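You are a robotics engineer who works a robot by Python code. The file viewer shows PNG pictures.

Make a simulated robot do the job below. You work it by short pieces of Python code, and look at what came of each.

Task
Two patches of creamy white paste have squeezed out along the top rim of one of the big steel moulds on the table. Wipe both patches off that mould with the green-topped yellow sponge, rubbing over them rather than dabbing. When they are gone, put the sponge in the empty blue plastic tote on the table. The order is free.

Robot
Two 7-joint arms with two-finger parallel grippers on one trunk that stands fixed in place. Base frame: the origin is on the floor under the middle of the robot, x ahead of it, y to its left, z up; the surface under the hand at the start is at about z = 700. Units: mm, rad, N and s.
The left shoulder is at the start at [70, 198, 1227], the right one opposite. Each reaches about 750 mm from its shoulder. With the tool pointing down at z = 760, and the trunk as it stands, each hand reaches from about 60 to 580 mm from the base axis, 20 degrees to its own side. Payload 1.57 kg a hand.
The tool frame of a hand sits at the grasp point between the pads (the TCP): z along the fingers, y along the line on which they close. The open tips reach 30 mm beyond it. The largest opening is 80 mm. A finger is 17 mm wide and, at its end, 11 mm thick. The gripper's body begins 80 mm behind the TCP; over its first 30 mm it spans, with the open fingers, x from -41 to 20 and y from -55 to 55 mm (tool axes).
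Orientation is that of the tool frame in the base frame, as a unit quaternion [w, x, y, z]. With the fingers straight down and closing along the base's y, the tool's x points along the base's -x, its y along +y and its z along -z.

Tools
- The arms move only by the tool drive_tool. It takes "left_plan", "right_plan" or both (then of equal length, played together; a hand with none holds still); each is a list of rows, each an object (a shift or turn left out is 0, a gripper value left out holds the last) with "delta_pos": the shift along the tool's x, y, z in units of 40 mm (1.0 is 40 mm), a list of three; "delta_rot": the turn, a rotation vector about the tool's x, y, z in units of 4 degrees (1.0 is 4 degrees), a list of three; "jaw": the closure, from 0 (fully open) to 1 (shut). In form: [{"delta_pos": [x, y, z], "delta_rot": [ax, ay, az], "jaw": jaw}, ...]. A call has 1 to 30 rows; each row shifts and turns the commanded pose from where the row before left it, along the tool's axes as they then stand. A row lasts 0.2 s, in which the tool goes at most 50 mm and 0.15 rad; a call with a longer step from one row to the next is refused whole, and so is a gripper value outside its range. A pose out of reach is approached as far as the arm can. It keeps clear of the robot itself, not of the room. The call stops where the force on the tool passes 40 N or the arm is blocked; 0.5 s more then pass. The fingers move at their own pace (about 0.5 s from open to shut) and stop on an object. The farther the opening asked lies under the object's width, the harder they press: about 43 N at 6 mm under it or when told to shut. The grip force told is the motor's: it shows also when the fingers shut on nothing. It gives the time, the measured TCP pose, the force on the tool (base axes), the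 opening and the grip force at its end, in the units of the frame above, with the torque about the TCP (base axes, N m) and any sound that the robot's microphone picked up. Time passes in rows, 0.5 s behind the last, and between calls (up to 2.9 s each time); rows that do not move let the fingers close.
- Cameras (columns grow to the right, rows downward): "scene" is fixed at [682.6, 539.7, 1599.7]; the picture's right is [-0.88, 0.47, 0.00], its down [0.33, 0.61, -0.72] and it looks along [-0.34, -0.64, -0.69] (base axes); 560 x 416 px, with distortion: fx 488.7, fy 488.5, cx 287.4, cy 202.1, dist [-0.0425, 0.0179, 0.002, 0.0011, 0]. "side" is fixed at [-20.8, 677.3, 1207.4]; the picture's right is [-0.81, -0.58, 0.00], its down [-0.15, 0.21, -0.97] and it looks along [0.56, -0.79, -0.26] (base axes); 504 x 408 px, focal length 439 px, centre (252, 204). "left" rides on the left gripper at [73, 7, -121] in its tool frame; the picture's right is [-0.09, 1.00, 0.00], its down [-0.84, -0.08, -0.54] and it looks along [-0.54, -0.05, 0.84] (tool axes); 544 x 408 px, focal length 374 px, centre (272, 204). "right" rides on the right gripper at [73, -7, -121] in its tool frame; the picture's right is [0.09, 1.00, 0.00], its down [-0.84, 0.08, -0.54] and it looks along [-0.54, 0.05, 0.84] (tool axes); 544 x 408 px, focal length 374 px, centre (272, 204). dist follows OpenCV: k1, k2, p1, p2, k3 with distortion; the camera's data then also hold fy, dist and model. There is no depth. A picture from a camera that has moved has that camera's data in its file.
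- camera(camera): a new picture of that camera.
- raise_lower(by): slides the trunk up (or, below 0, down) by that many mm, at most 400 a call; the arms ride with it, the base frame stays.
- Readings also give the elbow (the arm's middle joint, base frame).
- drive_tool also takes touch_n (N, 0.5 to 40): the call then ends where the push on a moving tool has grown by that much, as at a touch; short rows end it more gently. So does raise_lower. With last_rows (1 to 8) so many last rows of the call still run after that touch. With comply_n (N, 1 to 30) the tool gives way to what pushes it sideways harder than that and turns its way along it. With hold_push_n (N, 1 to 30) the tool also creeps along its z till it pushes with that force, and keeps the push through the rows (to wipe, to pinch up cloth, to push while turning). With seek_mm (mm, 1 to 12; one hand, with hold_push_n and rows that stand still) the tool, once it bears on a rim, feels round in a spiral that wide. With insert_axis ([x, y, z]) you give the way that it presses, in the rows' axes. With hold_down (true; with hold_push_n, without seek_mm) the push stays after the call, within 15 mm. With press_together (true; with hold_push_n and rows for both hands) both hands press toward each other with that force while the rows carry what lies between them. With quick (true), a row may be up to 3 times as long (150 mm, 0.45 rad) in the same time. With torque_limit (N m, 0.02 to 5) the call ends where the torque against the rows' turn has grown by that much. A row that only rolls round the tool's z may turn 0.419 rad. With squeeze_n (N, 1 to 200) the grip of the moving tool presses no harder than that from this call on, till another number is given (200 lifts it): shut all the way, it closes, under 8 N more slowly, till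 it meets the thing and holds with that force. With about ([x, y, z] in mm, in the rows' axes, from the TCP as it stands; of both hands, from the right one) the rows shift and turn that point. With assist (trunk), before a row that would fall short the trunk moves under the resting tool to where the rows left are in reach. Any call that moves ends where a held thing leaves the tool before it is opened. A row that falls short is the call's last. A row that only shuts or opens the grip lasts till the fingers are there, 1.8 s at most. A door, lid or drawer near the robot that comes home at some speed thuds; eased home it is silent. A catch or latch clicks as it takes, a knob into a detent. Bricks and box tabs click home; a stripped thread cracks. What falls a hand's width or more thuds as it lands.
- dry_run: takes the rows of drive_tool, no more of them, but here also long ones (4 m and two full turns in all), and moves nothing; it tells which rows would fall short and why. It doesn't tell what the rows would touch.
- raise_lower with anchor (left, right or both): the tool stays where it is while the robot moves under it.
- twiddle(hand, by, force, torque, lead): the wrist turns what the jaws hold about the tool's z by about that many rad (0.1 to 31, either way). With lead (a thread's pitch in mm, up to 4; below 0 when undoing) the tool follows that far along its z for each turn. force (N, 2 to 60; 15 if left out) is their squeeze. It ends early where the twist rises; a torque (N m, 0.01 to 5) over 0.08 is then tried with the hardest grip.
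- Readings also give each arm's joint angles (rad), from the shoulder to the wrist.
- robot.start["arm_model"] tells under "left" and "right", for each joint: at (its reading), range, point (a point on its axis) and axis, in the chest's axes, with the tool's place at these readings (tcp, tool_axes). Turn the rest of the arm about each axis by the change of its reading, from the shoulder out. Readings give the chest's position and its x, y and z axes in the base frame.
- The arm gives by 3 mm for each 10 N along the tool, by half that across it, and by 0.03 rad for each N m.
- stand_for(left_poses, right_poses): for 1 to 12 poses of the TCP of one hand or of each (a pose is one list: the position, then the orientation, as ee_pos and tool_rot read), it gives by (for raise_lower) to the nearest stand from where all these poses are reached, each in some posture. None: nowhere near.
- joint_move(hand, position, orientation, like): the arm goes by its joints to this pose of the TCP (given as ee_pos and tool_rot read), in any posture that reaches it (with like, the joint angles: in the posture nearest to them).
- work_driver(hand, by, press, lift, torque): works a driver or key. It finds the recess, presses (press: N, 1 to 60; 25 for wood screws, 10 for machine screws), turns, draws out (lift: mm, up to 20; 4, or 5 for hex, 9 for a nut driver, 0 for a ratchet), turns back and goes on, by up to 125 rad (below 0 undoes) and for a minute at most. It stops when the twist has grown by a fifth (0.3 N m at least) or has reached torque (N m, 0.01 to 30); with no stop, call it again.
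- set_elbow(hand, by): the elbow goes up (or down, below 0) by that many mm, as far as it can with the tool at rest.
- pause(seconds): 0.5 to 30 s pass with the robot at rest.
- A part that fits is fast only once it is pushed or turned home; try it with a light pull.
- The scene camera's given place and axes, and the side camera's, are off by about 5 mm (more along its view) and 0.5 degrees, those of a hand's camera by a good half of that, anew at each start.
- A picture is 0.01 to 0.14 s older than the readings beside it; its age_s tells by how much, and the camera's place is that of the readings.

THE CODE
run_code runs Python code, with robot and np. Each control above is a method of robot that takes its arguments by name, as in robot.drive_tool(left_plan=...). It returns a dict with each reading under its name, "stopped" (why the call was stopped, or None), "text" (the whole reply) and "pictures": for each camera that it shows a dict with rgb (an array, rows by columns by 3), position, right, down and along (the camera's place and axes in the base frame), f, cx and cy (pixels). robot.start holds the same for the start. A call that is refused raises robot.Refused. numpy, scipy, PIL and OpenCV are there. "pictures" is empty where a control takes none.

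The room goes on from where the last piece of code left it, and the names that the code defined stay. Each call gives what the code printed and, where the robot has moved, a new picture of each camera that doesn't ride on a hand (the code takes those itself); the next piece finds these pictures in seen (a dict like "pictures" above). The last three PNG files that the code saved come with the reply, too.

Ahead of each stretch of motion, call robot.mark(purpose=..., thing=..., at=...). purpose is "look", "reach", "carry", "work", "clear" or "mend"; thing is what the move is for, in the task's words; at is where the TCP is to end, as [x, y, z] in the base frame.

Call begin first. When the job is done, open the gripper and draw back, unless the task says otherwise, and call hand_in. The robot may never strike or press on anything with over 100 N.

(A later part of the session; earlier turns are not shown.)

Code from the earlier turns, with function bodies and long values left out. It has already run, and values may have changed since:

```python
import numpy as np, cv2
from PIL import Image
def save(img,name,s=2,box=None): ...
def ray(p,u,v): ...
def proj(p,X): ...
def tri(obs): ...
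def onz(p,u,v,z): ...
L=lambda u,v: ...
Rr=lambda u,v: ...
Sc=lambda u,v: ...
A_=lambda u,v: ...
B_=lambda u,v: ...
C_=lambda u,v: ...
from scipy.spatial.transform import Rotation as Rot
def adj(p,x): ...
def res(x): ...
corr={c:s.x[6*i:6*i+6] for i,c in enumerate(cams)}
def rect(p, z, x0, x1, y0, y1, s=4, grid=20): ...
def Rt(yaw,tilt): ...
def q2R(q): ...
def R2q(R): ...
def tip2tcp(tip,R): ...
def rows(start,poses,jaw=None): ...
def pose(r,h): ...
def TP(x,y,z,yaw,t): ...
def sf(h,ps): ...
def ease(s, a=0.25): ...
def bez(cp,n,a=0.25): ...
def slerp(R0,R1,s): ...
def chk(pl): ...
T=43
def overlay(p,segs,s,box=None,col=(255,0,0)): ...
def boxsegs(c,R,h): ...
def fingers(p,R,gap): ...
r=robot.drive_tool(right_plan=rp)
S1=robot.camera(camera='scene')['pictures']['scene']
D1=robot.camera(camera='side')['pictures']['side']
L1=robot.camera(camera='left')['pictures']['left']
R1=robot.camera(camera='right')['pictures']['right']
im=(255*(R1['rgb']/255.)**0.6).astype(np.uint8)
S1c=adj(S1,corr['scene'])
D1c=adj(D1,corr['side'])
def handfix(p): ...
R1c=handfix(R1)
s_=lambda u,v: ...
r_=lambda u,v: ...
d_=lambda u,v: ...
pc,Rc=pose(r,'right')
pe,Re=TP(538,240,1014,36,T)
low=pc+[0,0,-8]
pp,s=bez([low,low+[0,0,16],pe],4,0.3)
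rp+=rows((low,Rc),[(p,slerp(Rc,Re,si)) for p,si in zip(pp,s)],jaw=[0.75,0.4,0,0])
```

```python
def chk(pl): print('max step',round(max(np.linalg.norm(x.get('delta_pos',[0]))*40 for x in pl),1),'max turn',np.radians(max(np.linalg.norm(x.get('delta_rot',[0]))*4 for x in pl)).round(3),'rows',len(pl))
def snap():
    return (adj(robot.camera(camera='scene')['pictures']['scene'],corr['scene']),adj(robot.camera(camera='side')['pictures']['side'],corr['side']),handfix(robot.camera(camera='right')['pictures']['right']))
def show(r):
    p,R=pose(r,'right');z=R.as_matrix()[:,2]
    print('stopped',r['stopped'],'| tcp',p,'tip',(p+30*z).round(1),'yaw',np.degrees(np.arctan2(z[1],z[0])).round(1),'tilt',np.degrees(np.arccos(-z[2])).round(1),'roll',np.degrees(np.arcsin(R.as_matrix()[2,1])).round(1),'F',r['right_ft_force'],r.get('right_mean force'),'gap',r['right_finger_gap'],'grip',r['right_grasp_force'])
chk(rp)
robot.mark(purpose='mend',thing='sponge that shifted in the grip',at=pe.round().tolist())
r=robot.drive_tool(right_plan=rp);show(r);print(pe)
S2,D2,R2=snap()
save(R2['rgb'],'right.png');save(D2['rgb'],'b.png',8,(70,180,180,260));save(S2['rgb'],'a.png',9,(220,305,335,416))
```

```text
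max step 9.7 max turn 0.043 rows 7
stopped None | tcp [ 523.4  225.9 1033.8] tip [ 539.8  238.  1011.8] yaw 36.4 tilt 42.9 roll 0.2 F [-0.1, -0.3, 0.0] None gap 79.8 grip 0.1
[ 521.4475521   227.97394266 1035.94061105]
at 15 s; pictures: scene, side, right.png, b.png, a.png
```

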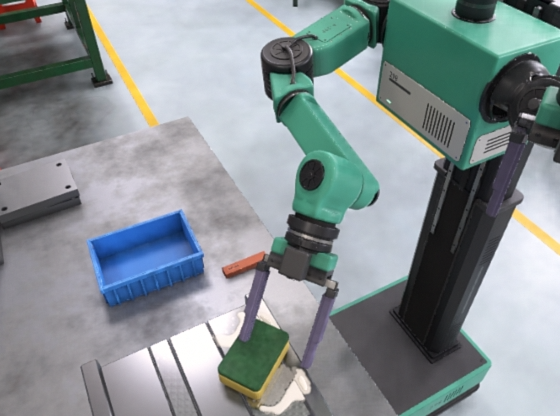

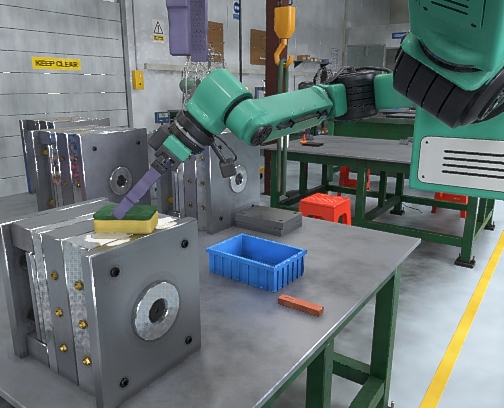

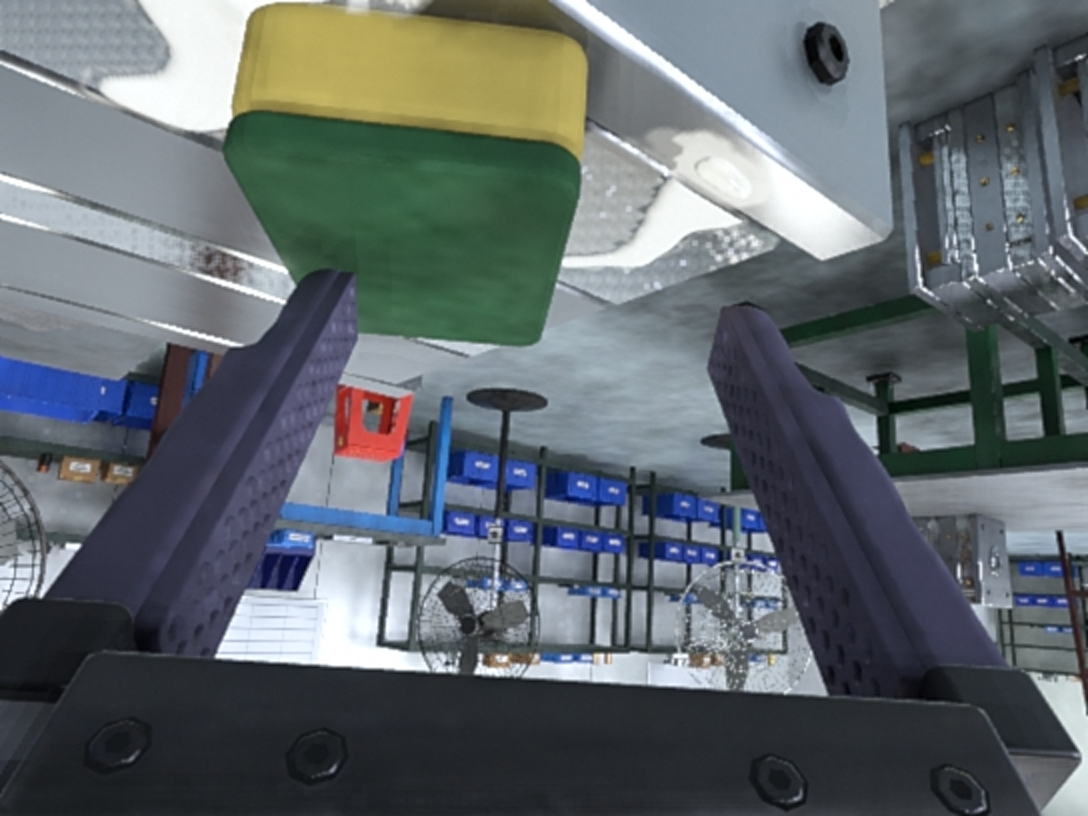

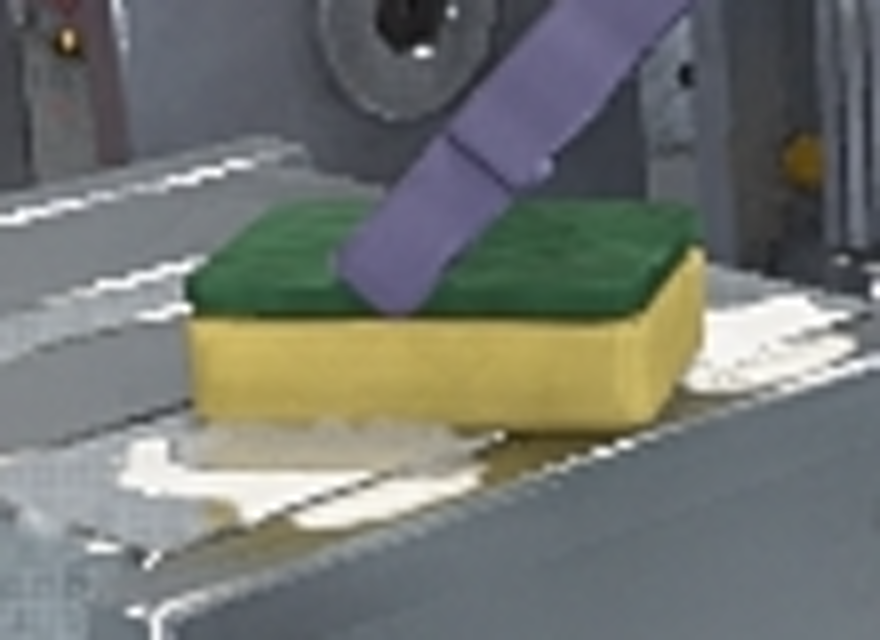

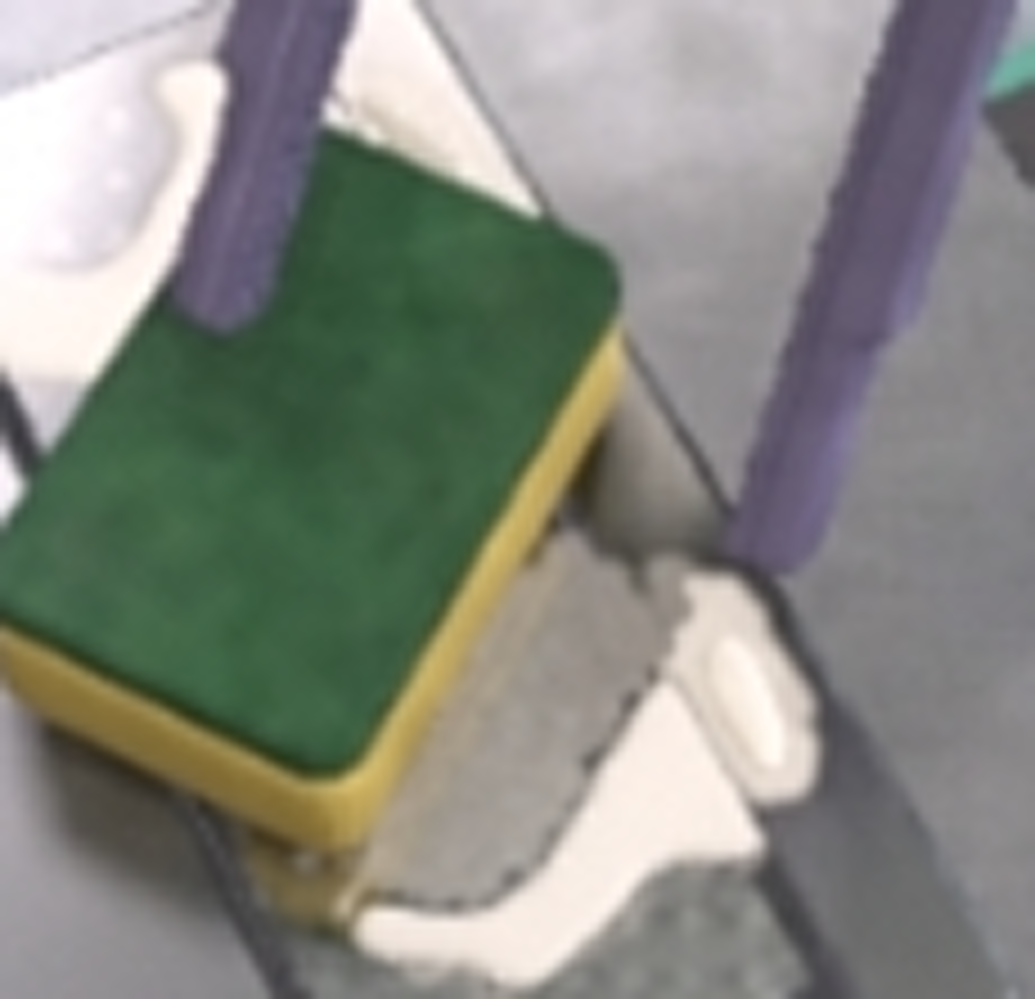

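```python
Image.fromarray(np.hstack([rect(p,999,490,630,140,290,4) for p in (S2,R2)])).save('a.png')
pc,Rc=pose(r,'right')
# fit a box to corners
def fit_overlay(c,yaw):
    sg=boxsegs(c,Rot.from_euler('z',yaw,degrees=True),np.array([47.3,32.2,15]))+fingers(pc,Rc,79.8)
    Image.fromarray(overlay(R2,sg,3,(80,0,420,220))).save('b.png')
    Image.fromarray(overlay(D2,sg,8,(70,180,180,260))).save('c.png')
fit_overlay([558,217,984],37)
```

```text
at 15 s; pictures: a.png, b.png, c.png
```

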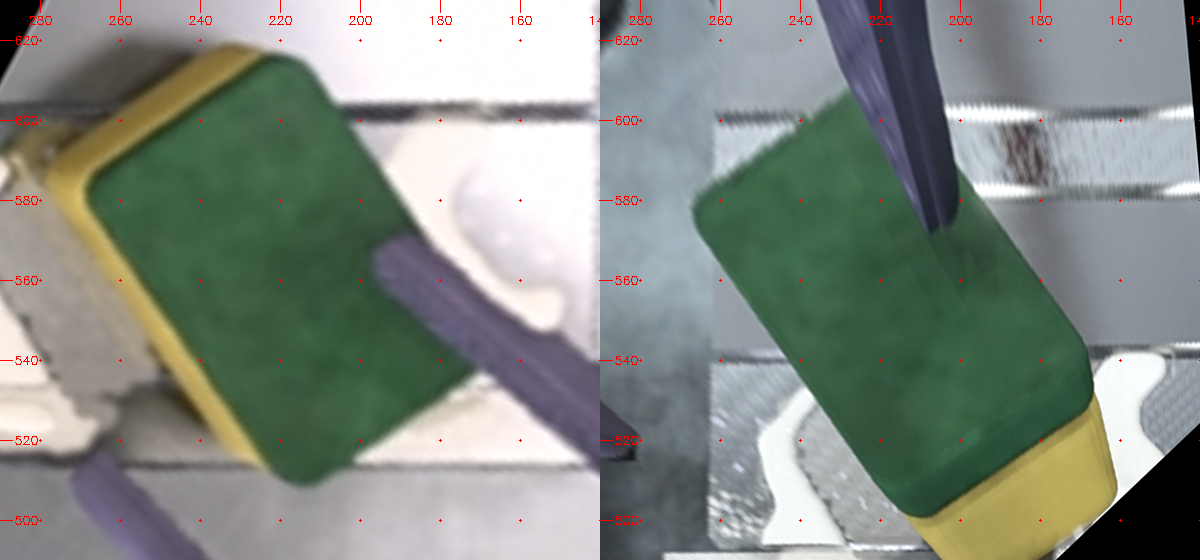

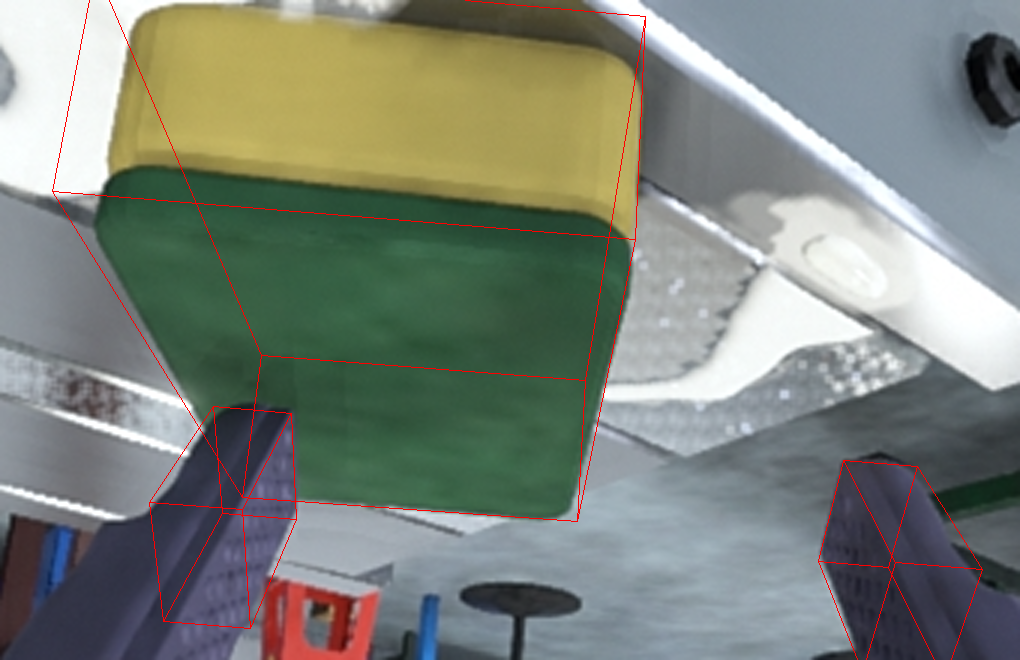

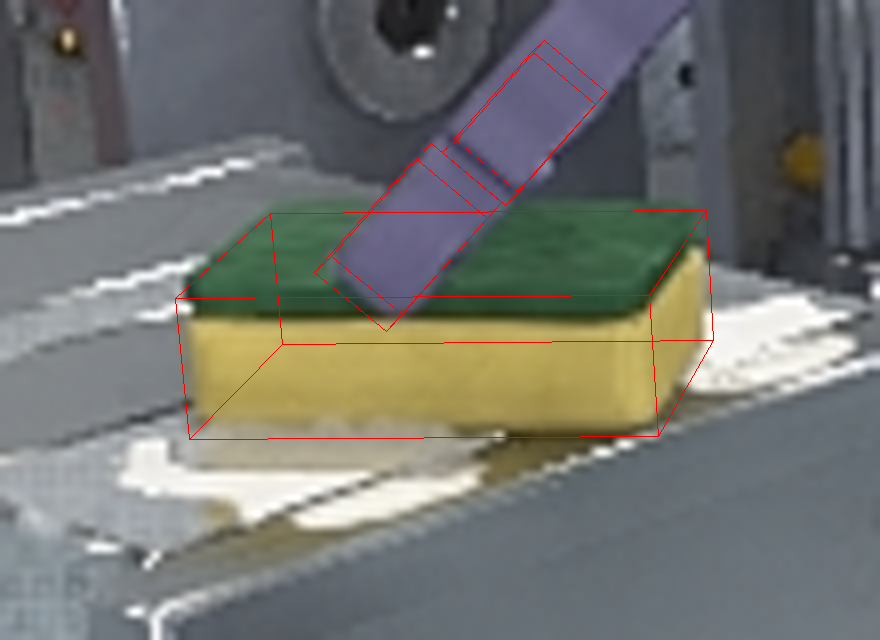

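```python
cmd=(np.array([522.5,227,1033.9]),Rc)
def go(poses,jaw=None,tail=(),**kw):
    global cmd,r
    rp=rows(cmd,poses,jaw)+list(tail);chk(rp)
    r=robot.drive_tool(right_plan=rp,**kw);cmd=poses[-1];show(r);print('cmd',cmd[0].round(1));return r
pe,Re=TP(561.5,218.5,982.5,36.5,T)
up=pe+[0,0,30]
pp=[cmd[0]+(up-cmd[0])*0.3,cmd[0]+(up-cmd[0])*0.8,up+[0,0,-3],up+[0,0,-14],up+[0,0,-25],pe]
robot.mark(purpose='mend',thing='sponge, gripped anew',at=pe.round().tolist())
go([(p,Re) for p in pp],jaw=0,tail=[{'jaw':0},{'jaw':0.5}],squeeze_n=15)
S3,D3,R3=snap()
save(R3['rgb'],'right.png');save(D3['rgb'],'b.png',8,(70,180,180,260));save(S3['rgb'],'a.png',9,(205,305,320,416))
```

```text
max step 15.3 max turn 0.008 rows 8
stopped None | tcp [ 545.4  205.8 1008.1] tip [561.8 218.  986.1] yaw 36.5 tilt 43.0 roll -0.1 F [-0.3, 0.3, 1.9] [0.01, -0.11, 0.89] gap 41.4 grip 7.4
cmd [ 545.1  206.3 1004.4]
at 21 s; pictures: scene, side, right.png, b.png, a.png
```

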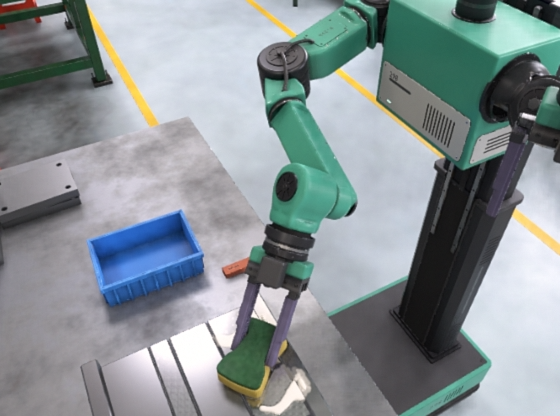

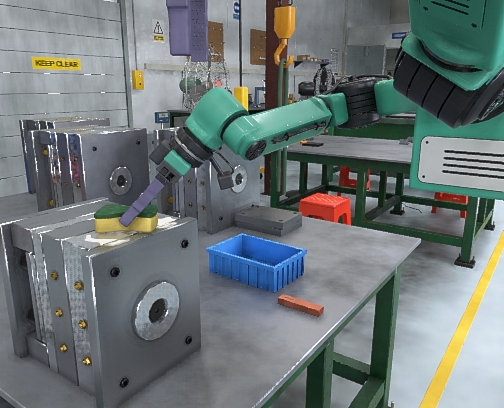

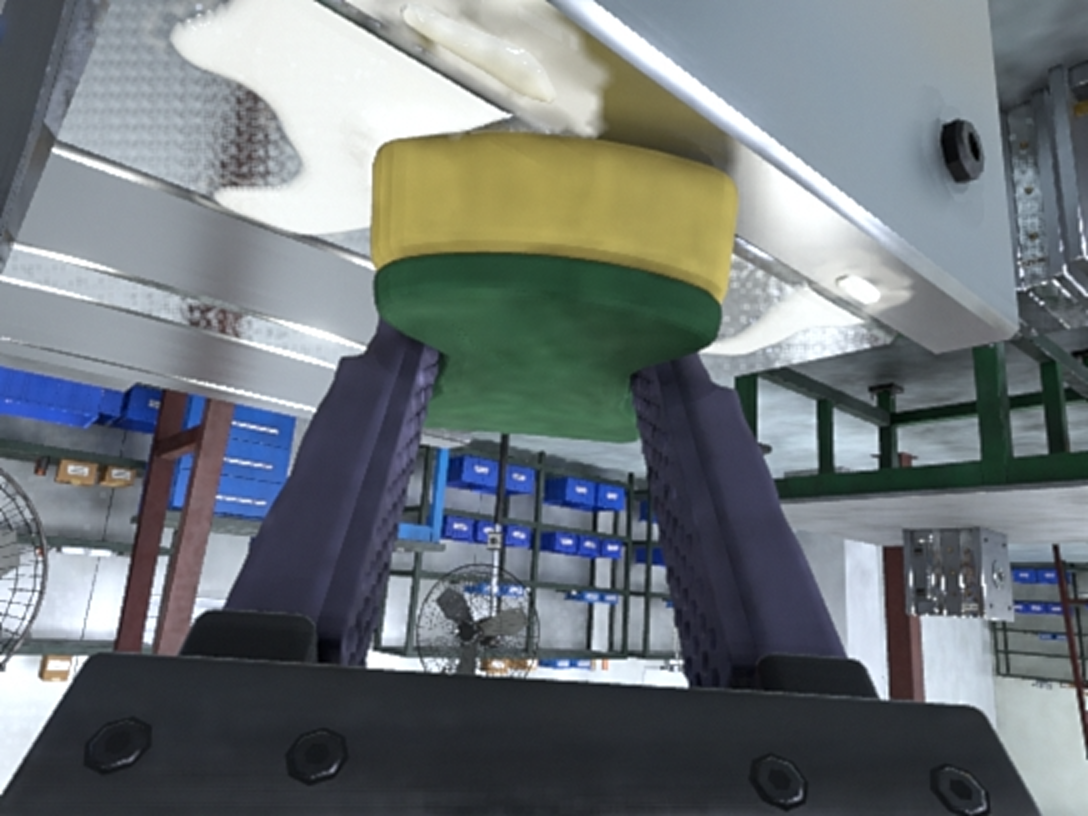

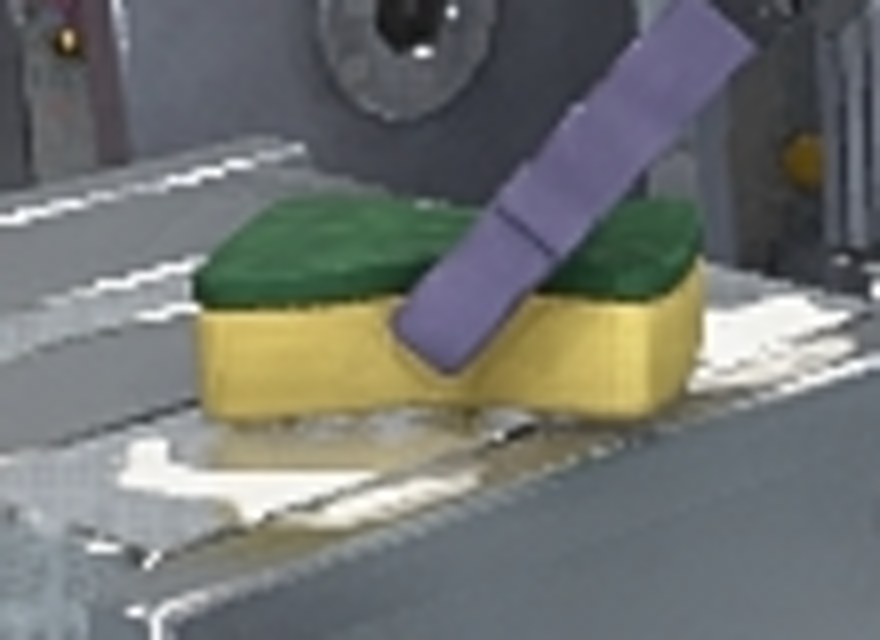

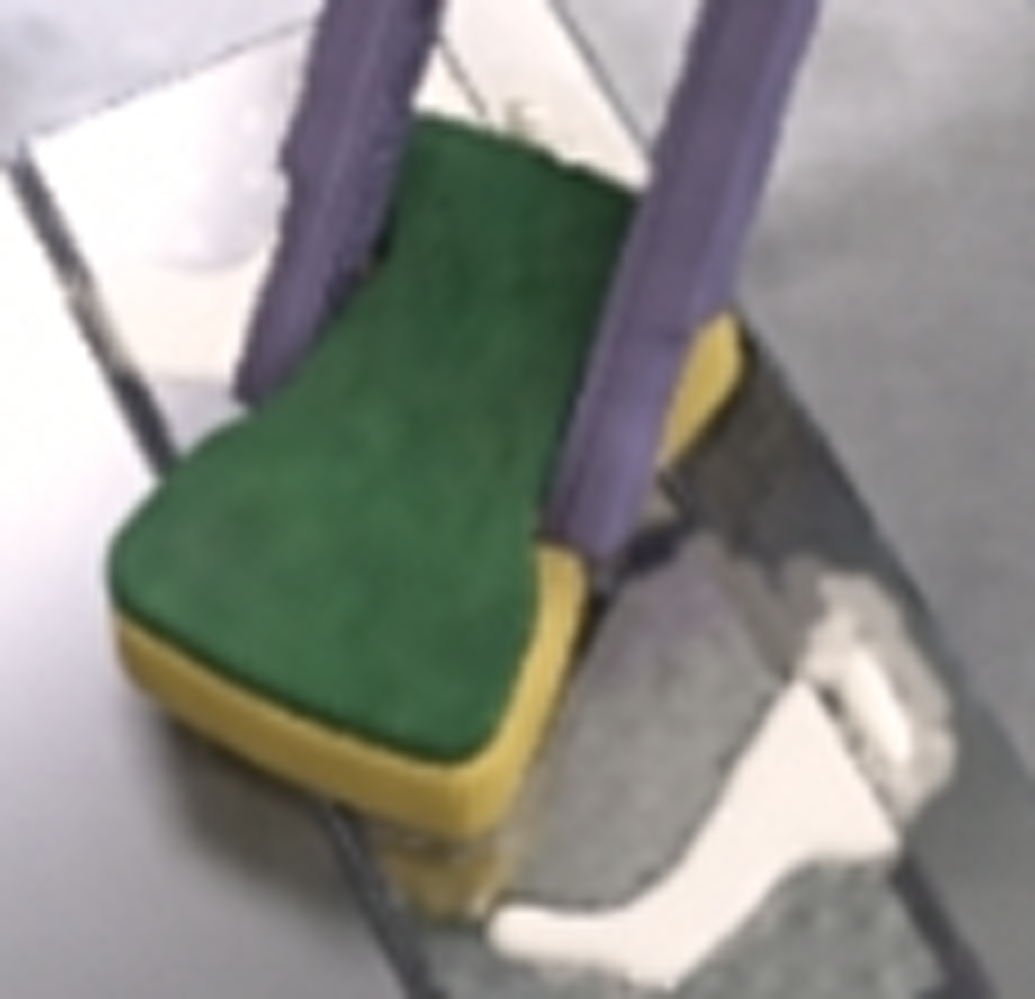

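```python
from scipy.interpolate import CubicSpline
def rubpath(wp,step,z,yaw0=None):
    wp=np.array(wp,float);t=np.r_[0,np.cumsum(np.linalg.norm(np.diff(wp,axis=0),axis=1)**0.7)]
    c=CubicSpline(t,wp,bc_type='natural')(np.linspace(0,t[-1],1000))
    d=np.r_[0,np.cumsum(np.linalg.norm(np.diff(c,axis=0),axis=1))]
    n=int(np.ceil(d[-1]/step))+1
    s=ease(np.arange(1,n+1)/n,1.5/n)*d[-1]
    xy=np.stack([np.interp(s,d,c[:,j]) for j in range(2)],1)
    return [TP(x,y,z,float(np.interp(y,[140,218,285],[32,36.5,42])),T) for x,y in xy],xy
def tipof(c): return c[0]+30*c[1].as_matrix()[:,2]
t0=tipof(cmd)
poses,xy=rubpath([t0[:2],(560,250),(550,277),(533,286),(519,272),(519,245),(528,215)],16,t0[2])
print(xy.round())
d=robot.dry_run(right_plan=rows(cmd,poses));print(d['text'])
ax=[float(np.sin(np.radians(T))),0.0,float(np.cos(np.radians(T)))]
if 'every row' in d['text']:
    robot.mark(purpose='work',thing='left patch of paste on the mould',at=poses[-1][0].round().tolist())
    go(poses,hold_push_n=4,insert_axis=ax);print(r['text'])
    S4,D4,R4=snap()
    save(R4['rgb'],'right.png');save(D4['rgb'],'b.png',8,(70,180,180,260));Image.fromarray(rect(S4,969,480,640,80,350,4)).save('a.png')
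```

```text
[[561. 224.]
 [561. 238.]
 [560. 253.]
 [556. 267.]
 [547. 280.]
 [534. 286.]
 [522. 277.]
 [517. 263.]
 [518. 248.]
 [522. 233.]
 [526. 220.]
 [528. 215.]]
every row is in reach
max step 14.9 max turn 0.022 rows 12
stopped None | tcp [ 510.5  203.5 1004.8] tip [527.  215.8 983. ] yaw 36.6 tilt 43.4 roll -0.0 F [-0.2, 1.5, 3.5] None gap 41.4 grip 7.4
cmd [ 511.5  202.9 1004.4]
time: 24.4
left_ee_pos: [280.1, 351.2, 1259.3]
left_tool_rot: [-0.001, -0.271, 0.962, 0.0]
left_ft_force: [0.4, 0.2, 0.0]
left_ft_torque: [-0.04, 0.01, 0.0]
left_finger_gap: 80.1
left_grasp_force: 0.1
left_joint angles: [0.55, 2.14, -0.087, 1.745, -0.965, 1.955, -2.482]
left_elbow: [21.4, 406.4, 1349.7]
right_ee_pos: [510.5, 203.5, 1004.8]
right_tool_rot: [0.351, -0.292, 0.882, 0.116]
right_ft_force: [-0.2, 1.5, 3.5]
right_ft_torque: [0.11, 0.02, -0.04]
right_finger_gap: 41.4
right_grasp_force: 7.4
right_joint angles: [1.325, -0.007, -1.663, 1.503, 0.656, -1.044, 1.119]
right_elbow: [312.7, -171.4, 1161.2]
right joints allow a turn about the tool's z of: [2.443, -3.491]
trunk travel left (down, up): [-800.0, 140.0]
chest position: [0.6, 2.1, 1223.4]
chest axes: [[1.0, 0.0, -0.0013], [0.0, 1.0, -0.0017], [0.0013, 0.0017, 1.0]]
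at 25 s; pictures: scene, side, right.png, b.png, a.png
```

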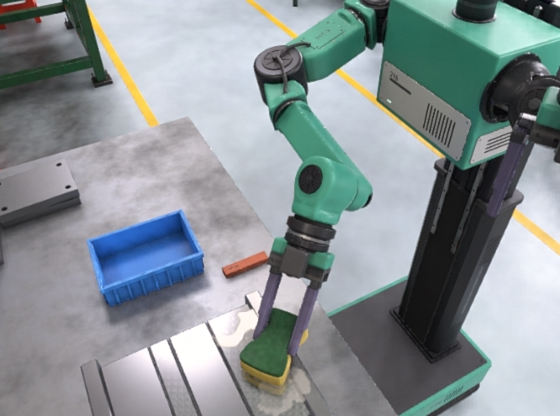

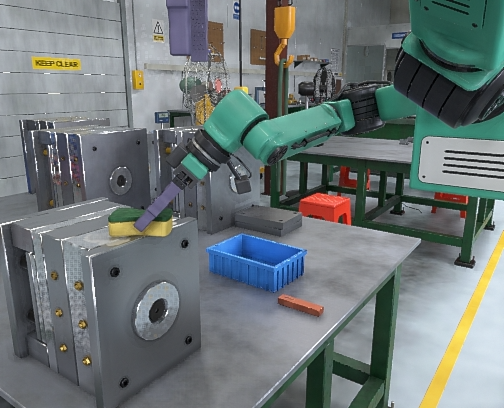

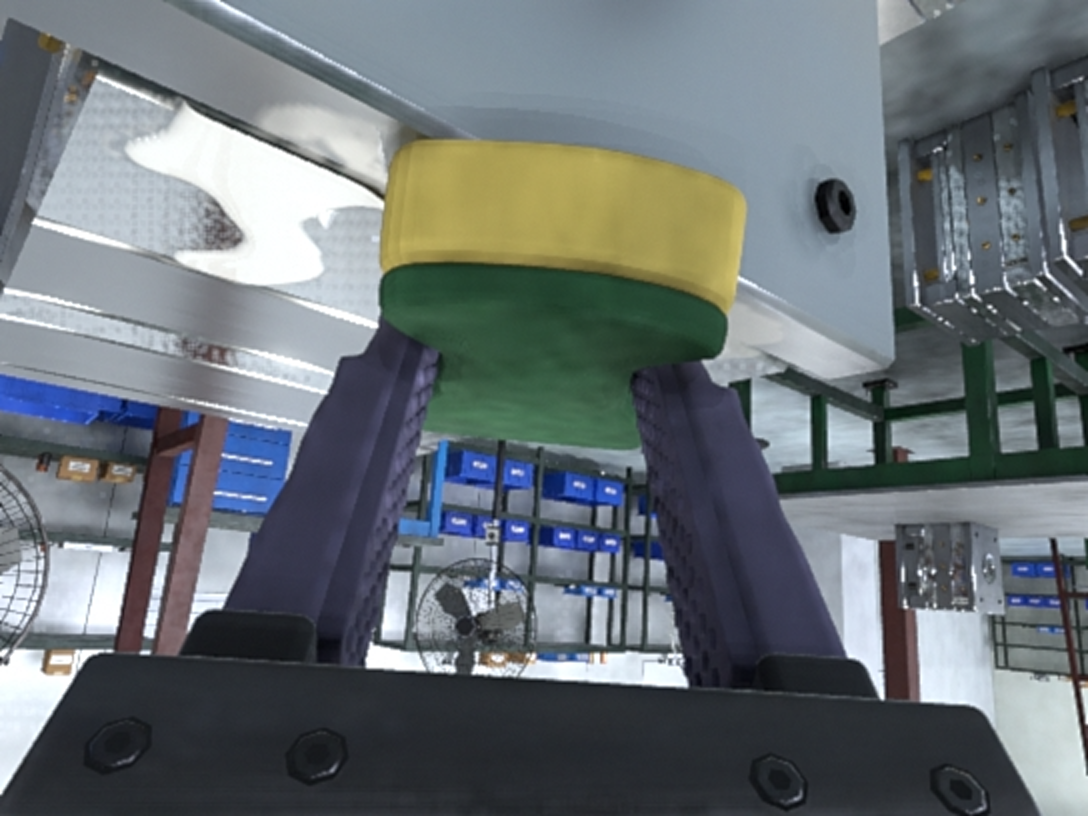

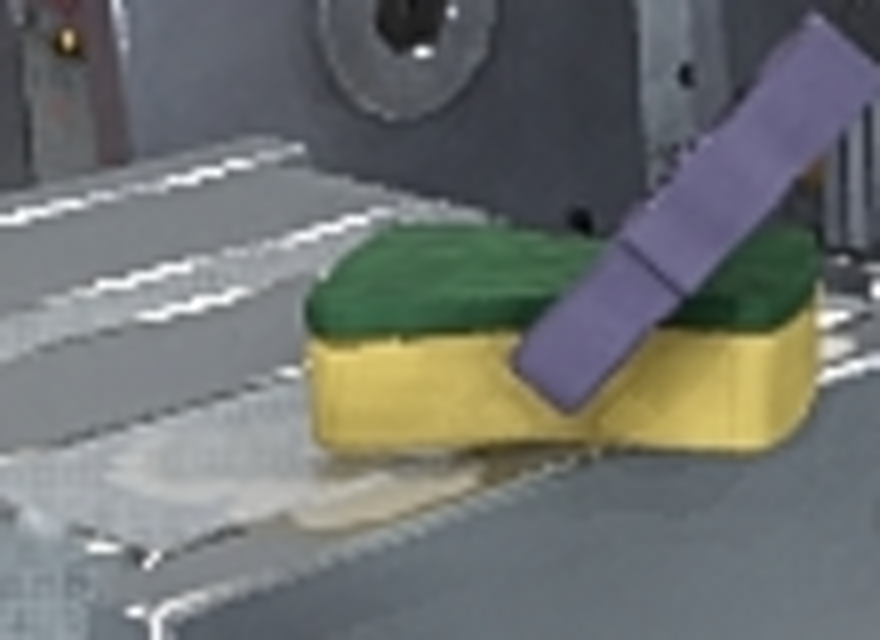

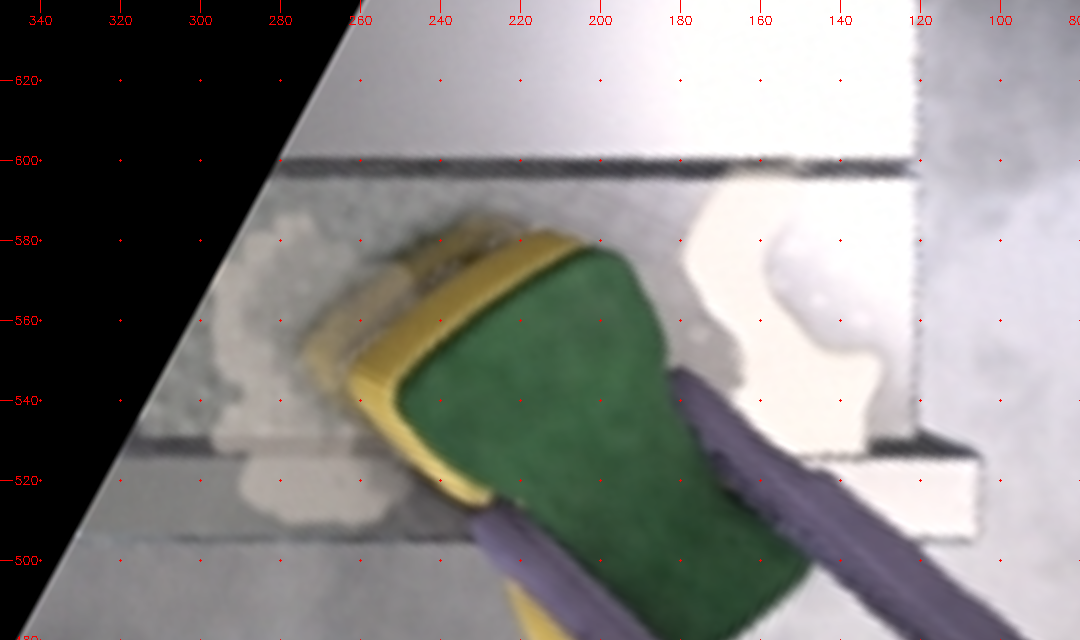

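```python
t0=tipof(cmd)
wp=[t0[:2],(548,222),(561,248),(552,277),(534,287),(518,274),(519,248),(540,236),(558,255),(550,279),(532,287),(517,272),(520,240),(524,205)]
poses,xy=rubpath(wp,17,t0[2])
wp2=[xy[-1],(521,175),(523,148),(545,138),(575,146),(590,165),(570,183),(540,182),(520,165),(528,143),(555,140),(582,152),(582,172),(555,178)]
poses2,xy2=rubpath(wp2,17,t0[2])
print(len(poses),len(poses2))
d=robot.dry_run(right_plan=rows(cmd,poses));print(d['text'])
if 'every row' in d['text']:
    robot.mark(purpose='work',thing='left patch of paste on the mould',at=poses[-1][0].round().tolist())
    go(poses,hold_push_n=5,insert_axis=ax)
    if r['stopped'] is None and r['right_finger_gap']>38 and r['right_grasp_force']>5:
        robot.mark(purpose='work',thing='right patch of paste on the mould',at=poses2[-1][0].round().tolist())
        go(poses2,hold_push_n=5,insert_axis=ax)
    S4,D4,R4=snap()
    save(R4['rgb'],'right.png');save(D4['rgb'],'b.png',8,(70,180,200,260));Image.fromarray(rect(S4,969,480,640,80,350,4)).save('a.png')
```

```text
22 23
every row is in reach
max step 16.4 max turn 0.024 rows 22
stopped None | tcp [ 508.5  194.3 1004.3] tip [525.2 206.4 982.5] yaw 35.9 tilt 43.3 roll 0.1 F [-0.8, 1.7, 5.2] None gap 41.4 grip 7.4
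cmd [ 507.4  193.  1004.4]
max step 16.7 max turn 0.017 rows 23
stopped None | tcp [ 539.5  166.5 1003.6] tip [556.6 178.  981.8] yaw 33.9 tilt 43.4 roll -0.2 F [2.5, -0.6, 5.5] None gap 41.4 grip 7.6
cmd [ 538.1  166.5 1004.4]
at 35 s; pictures: scene, side, right.png, b.png, a.png
```

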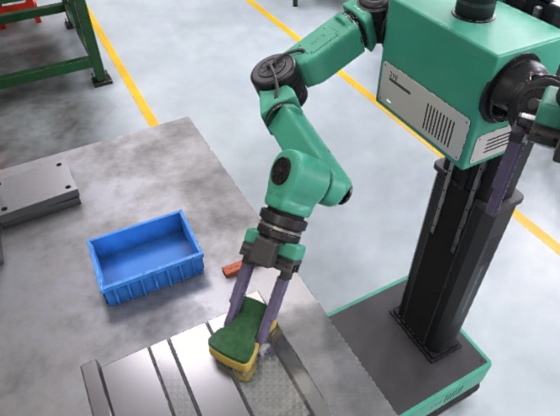

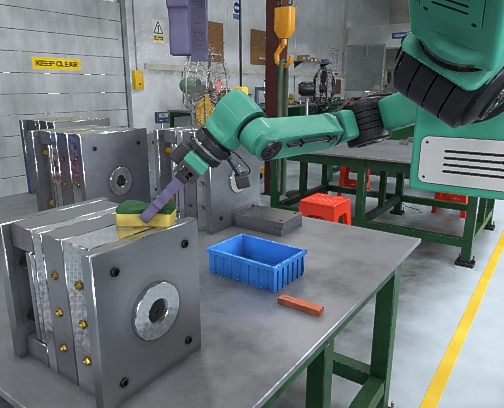

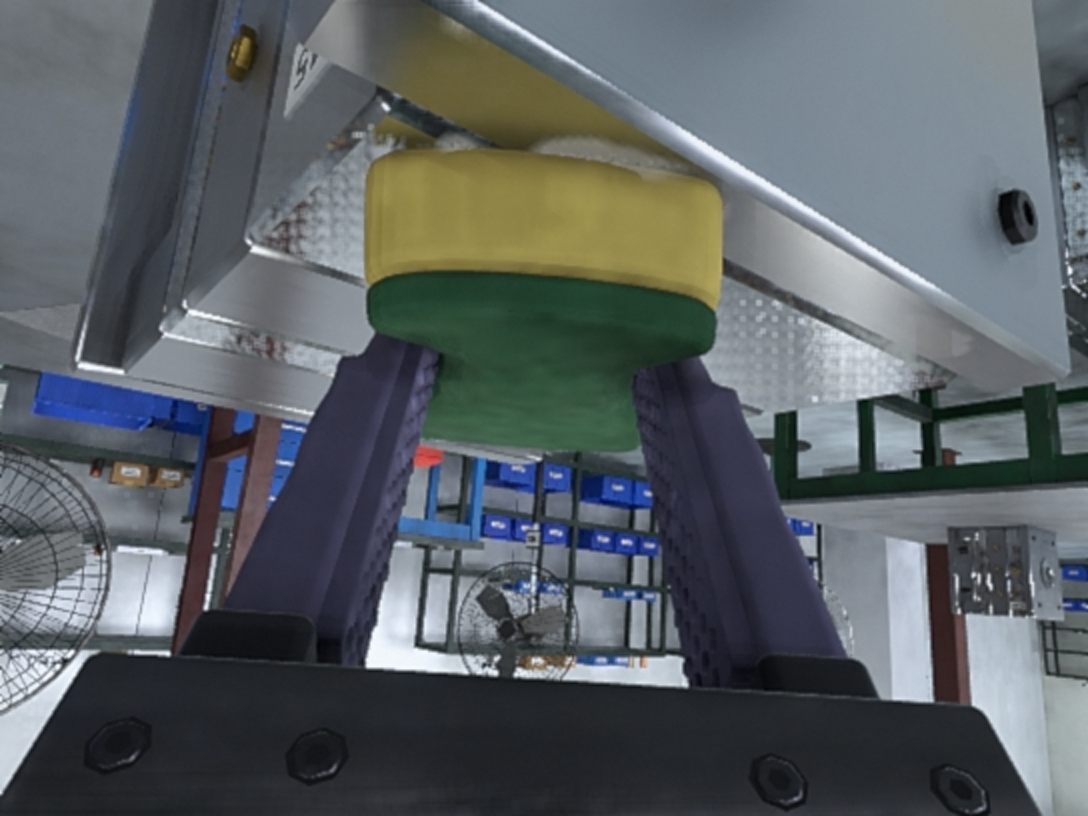

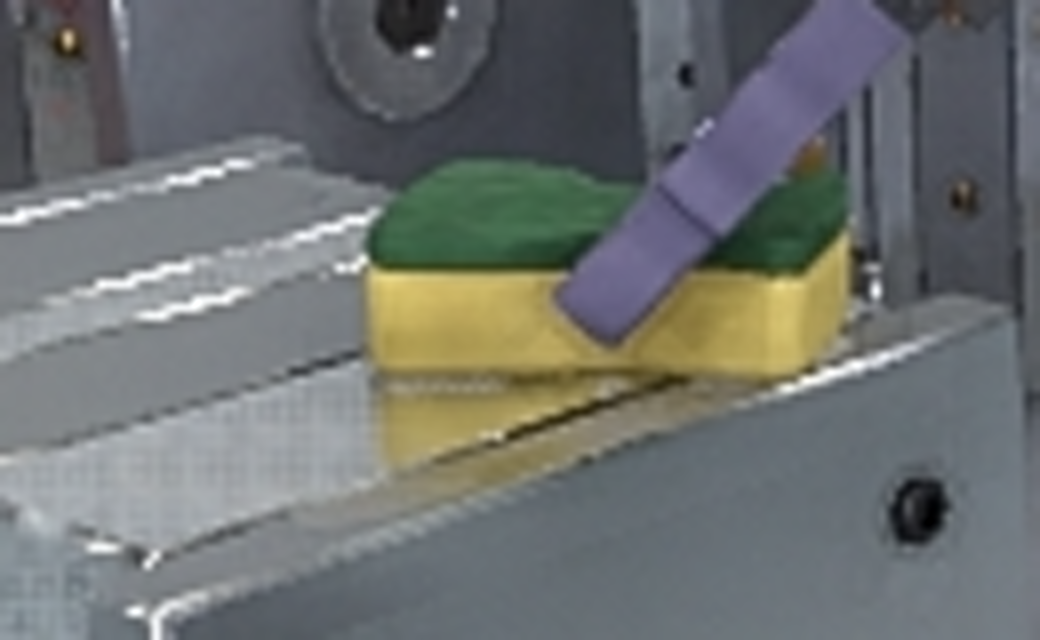

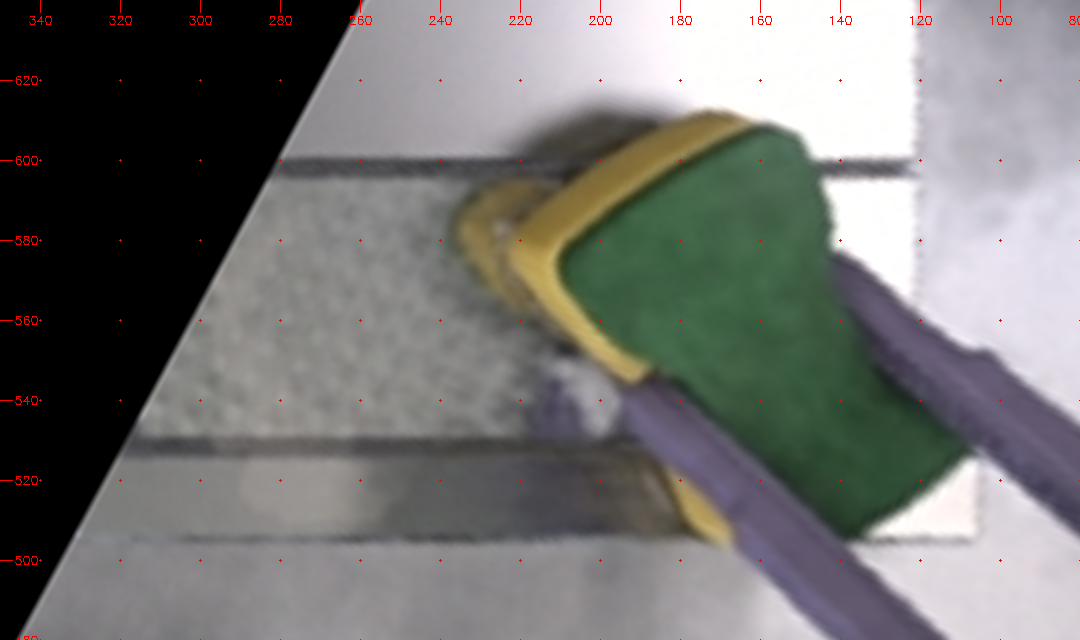

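```python
def avg(c,n=10):
    ps=[robot.camera(camera=c)['pictures'][c] for _ in range(n)]
    p=dict(ps[-1]);p['rgb']=np.mean([q['rgb'].astype(np.float32) for q in ps],0).astype(np.float32)
    return adj(p,corr[c]) if c in('scene','side') else (handfix(p) if c=='right' else p)
def stretch(im,lo,hi): return np.clip((im-lo)*255/(hi-lo),0,255).astype(np.uint8)
Sa=avg('scene');Da=avg('side');Ra=avg('right',4)
Image.fromarray(stretch(rect(Sa,969,480,640,80,350,4,grid=0),90,200)).save('a.png')
save(stretch(Da['rgb'],70,190),'b.png',9,(55,200,175,265))
save(stretch(Ra['rgb'],60,230),'right.png',4,(240,50,544,220))
```

```text
at 35 s; pictures: a.png, b.png, right.png
```

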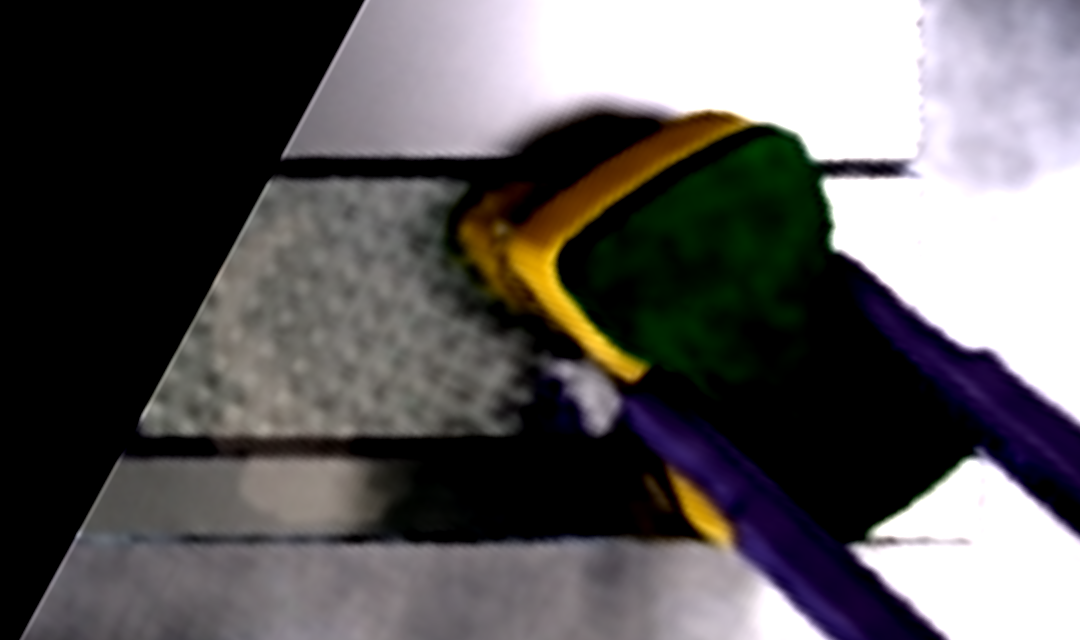

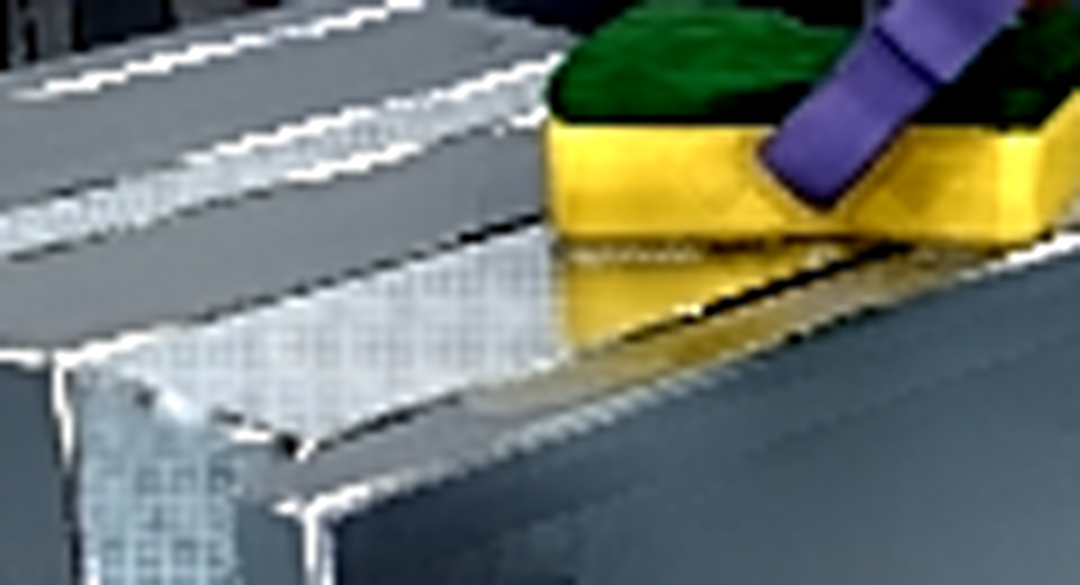

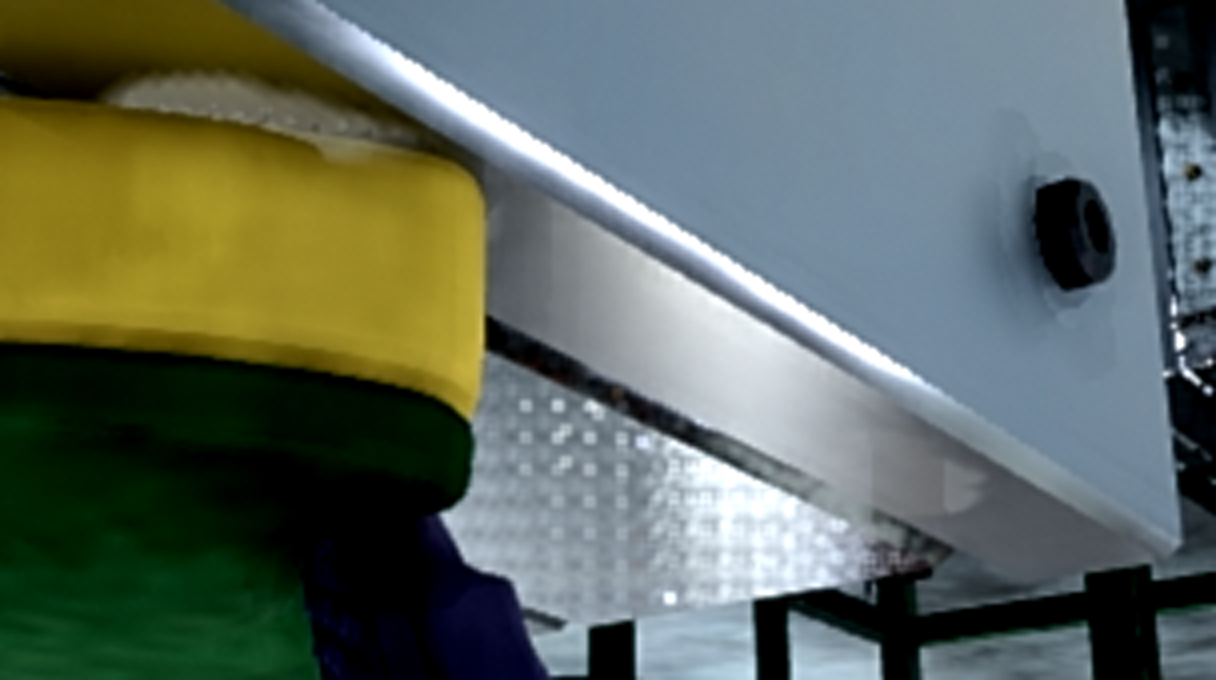

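```python
t0=tipof(cmd)
wp=[t0[:2],(530,185),(516,168),(520,144),(540,136),(556,152),(542,178),(521,184),(515,160),(528,138),(556,142),(580,158),(560,174),(530,170),(517,150),(532,140),(536,165),(522,195),(519,230)]
poses,xy=rubpath(wp,17,t0[2])
wp2=[xy[-1],(517,262),(519,288),(536,292),(551,277),(538,264),(519,268),(517,289),(536,293),(552,277),(540,265),(520,267),(516,288),(534,293),(550,279),(538,266),(519,268),(517,287),(534,291),(548,278)]
poses2,xy2=rubpath(wp2,15,t0[2])
print(len(poses),len(poses2))
d=robot.dry_run(right_plan=rows(cmd,[poses[-1]]+poses2[:29]));print(d['text'])
if 'every row' in d['text'] and max(len(poses),len(poses2))<=30:
    robot.mark(purpose='work',thing='right patch of paste on the mould',at=poses[-1][0].round().tolist())
    go(poses,hold_push_n=5.5,insert_axis=ax)
    if r['stopped'] is None and r['right_finger_gap']>38 and r['right_grasp_force']>5:
        robot.mark(purpose='work',thing='left patch of paste on the mould',at=poses2[-1][0].round().tolist())
        go(poses2,hold_push_n=5.5,insert_axis=ax)
    Sa=avg('scene',4);Da=avg('side',4);Ra=avg('right',4);La=avg('left',4)
    Image.fromarray(np.vstack([stretch(rect(p,969,480,640,80,350,3.5,grid=0),40,255) for p in (Sa,La)])).save('a.png')
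    save(stretch(Da['rgb'],50,210),'b.png',8,(70,185,205,265))
    save(stretch(Ra['rgb'],0,255),'right.png',3,(0,0,400,230))
```

```text
30 29
every row is in reach
max step 17.0 max turn 0.018 rows 30
stopped None | tcp [ 502.3  214.  1003.4] tip [518.6 226.4 981.5] yaw 37.3 tilt 43.2 roll -0.2 F [0.5, -2.0, 5.6] None gap 41.5 grip 7.9
cmd [ 502.8  217.5 1004.4]
max step 14.7 max turn 0.021 rows 29
stopped None | tcp [ 530.4  266.2 1002.2] tip [545.7 280.  980.4] yaw 42.2 tilt 43.4 roll 0.2 F [-1.7, 2.0, 5.5] None gap 41.5 grip 7.6
cmd [ 532.7  264.5 1004.4]
at 48 s; pictures: scene, side, a.png, b.png, right.png
```

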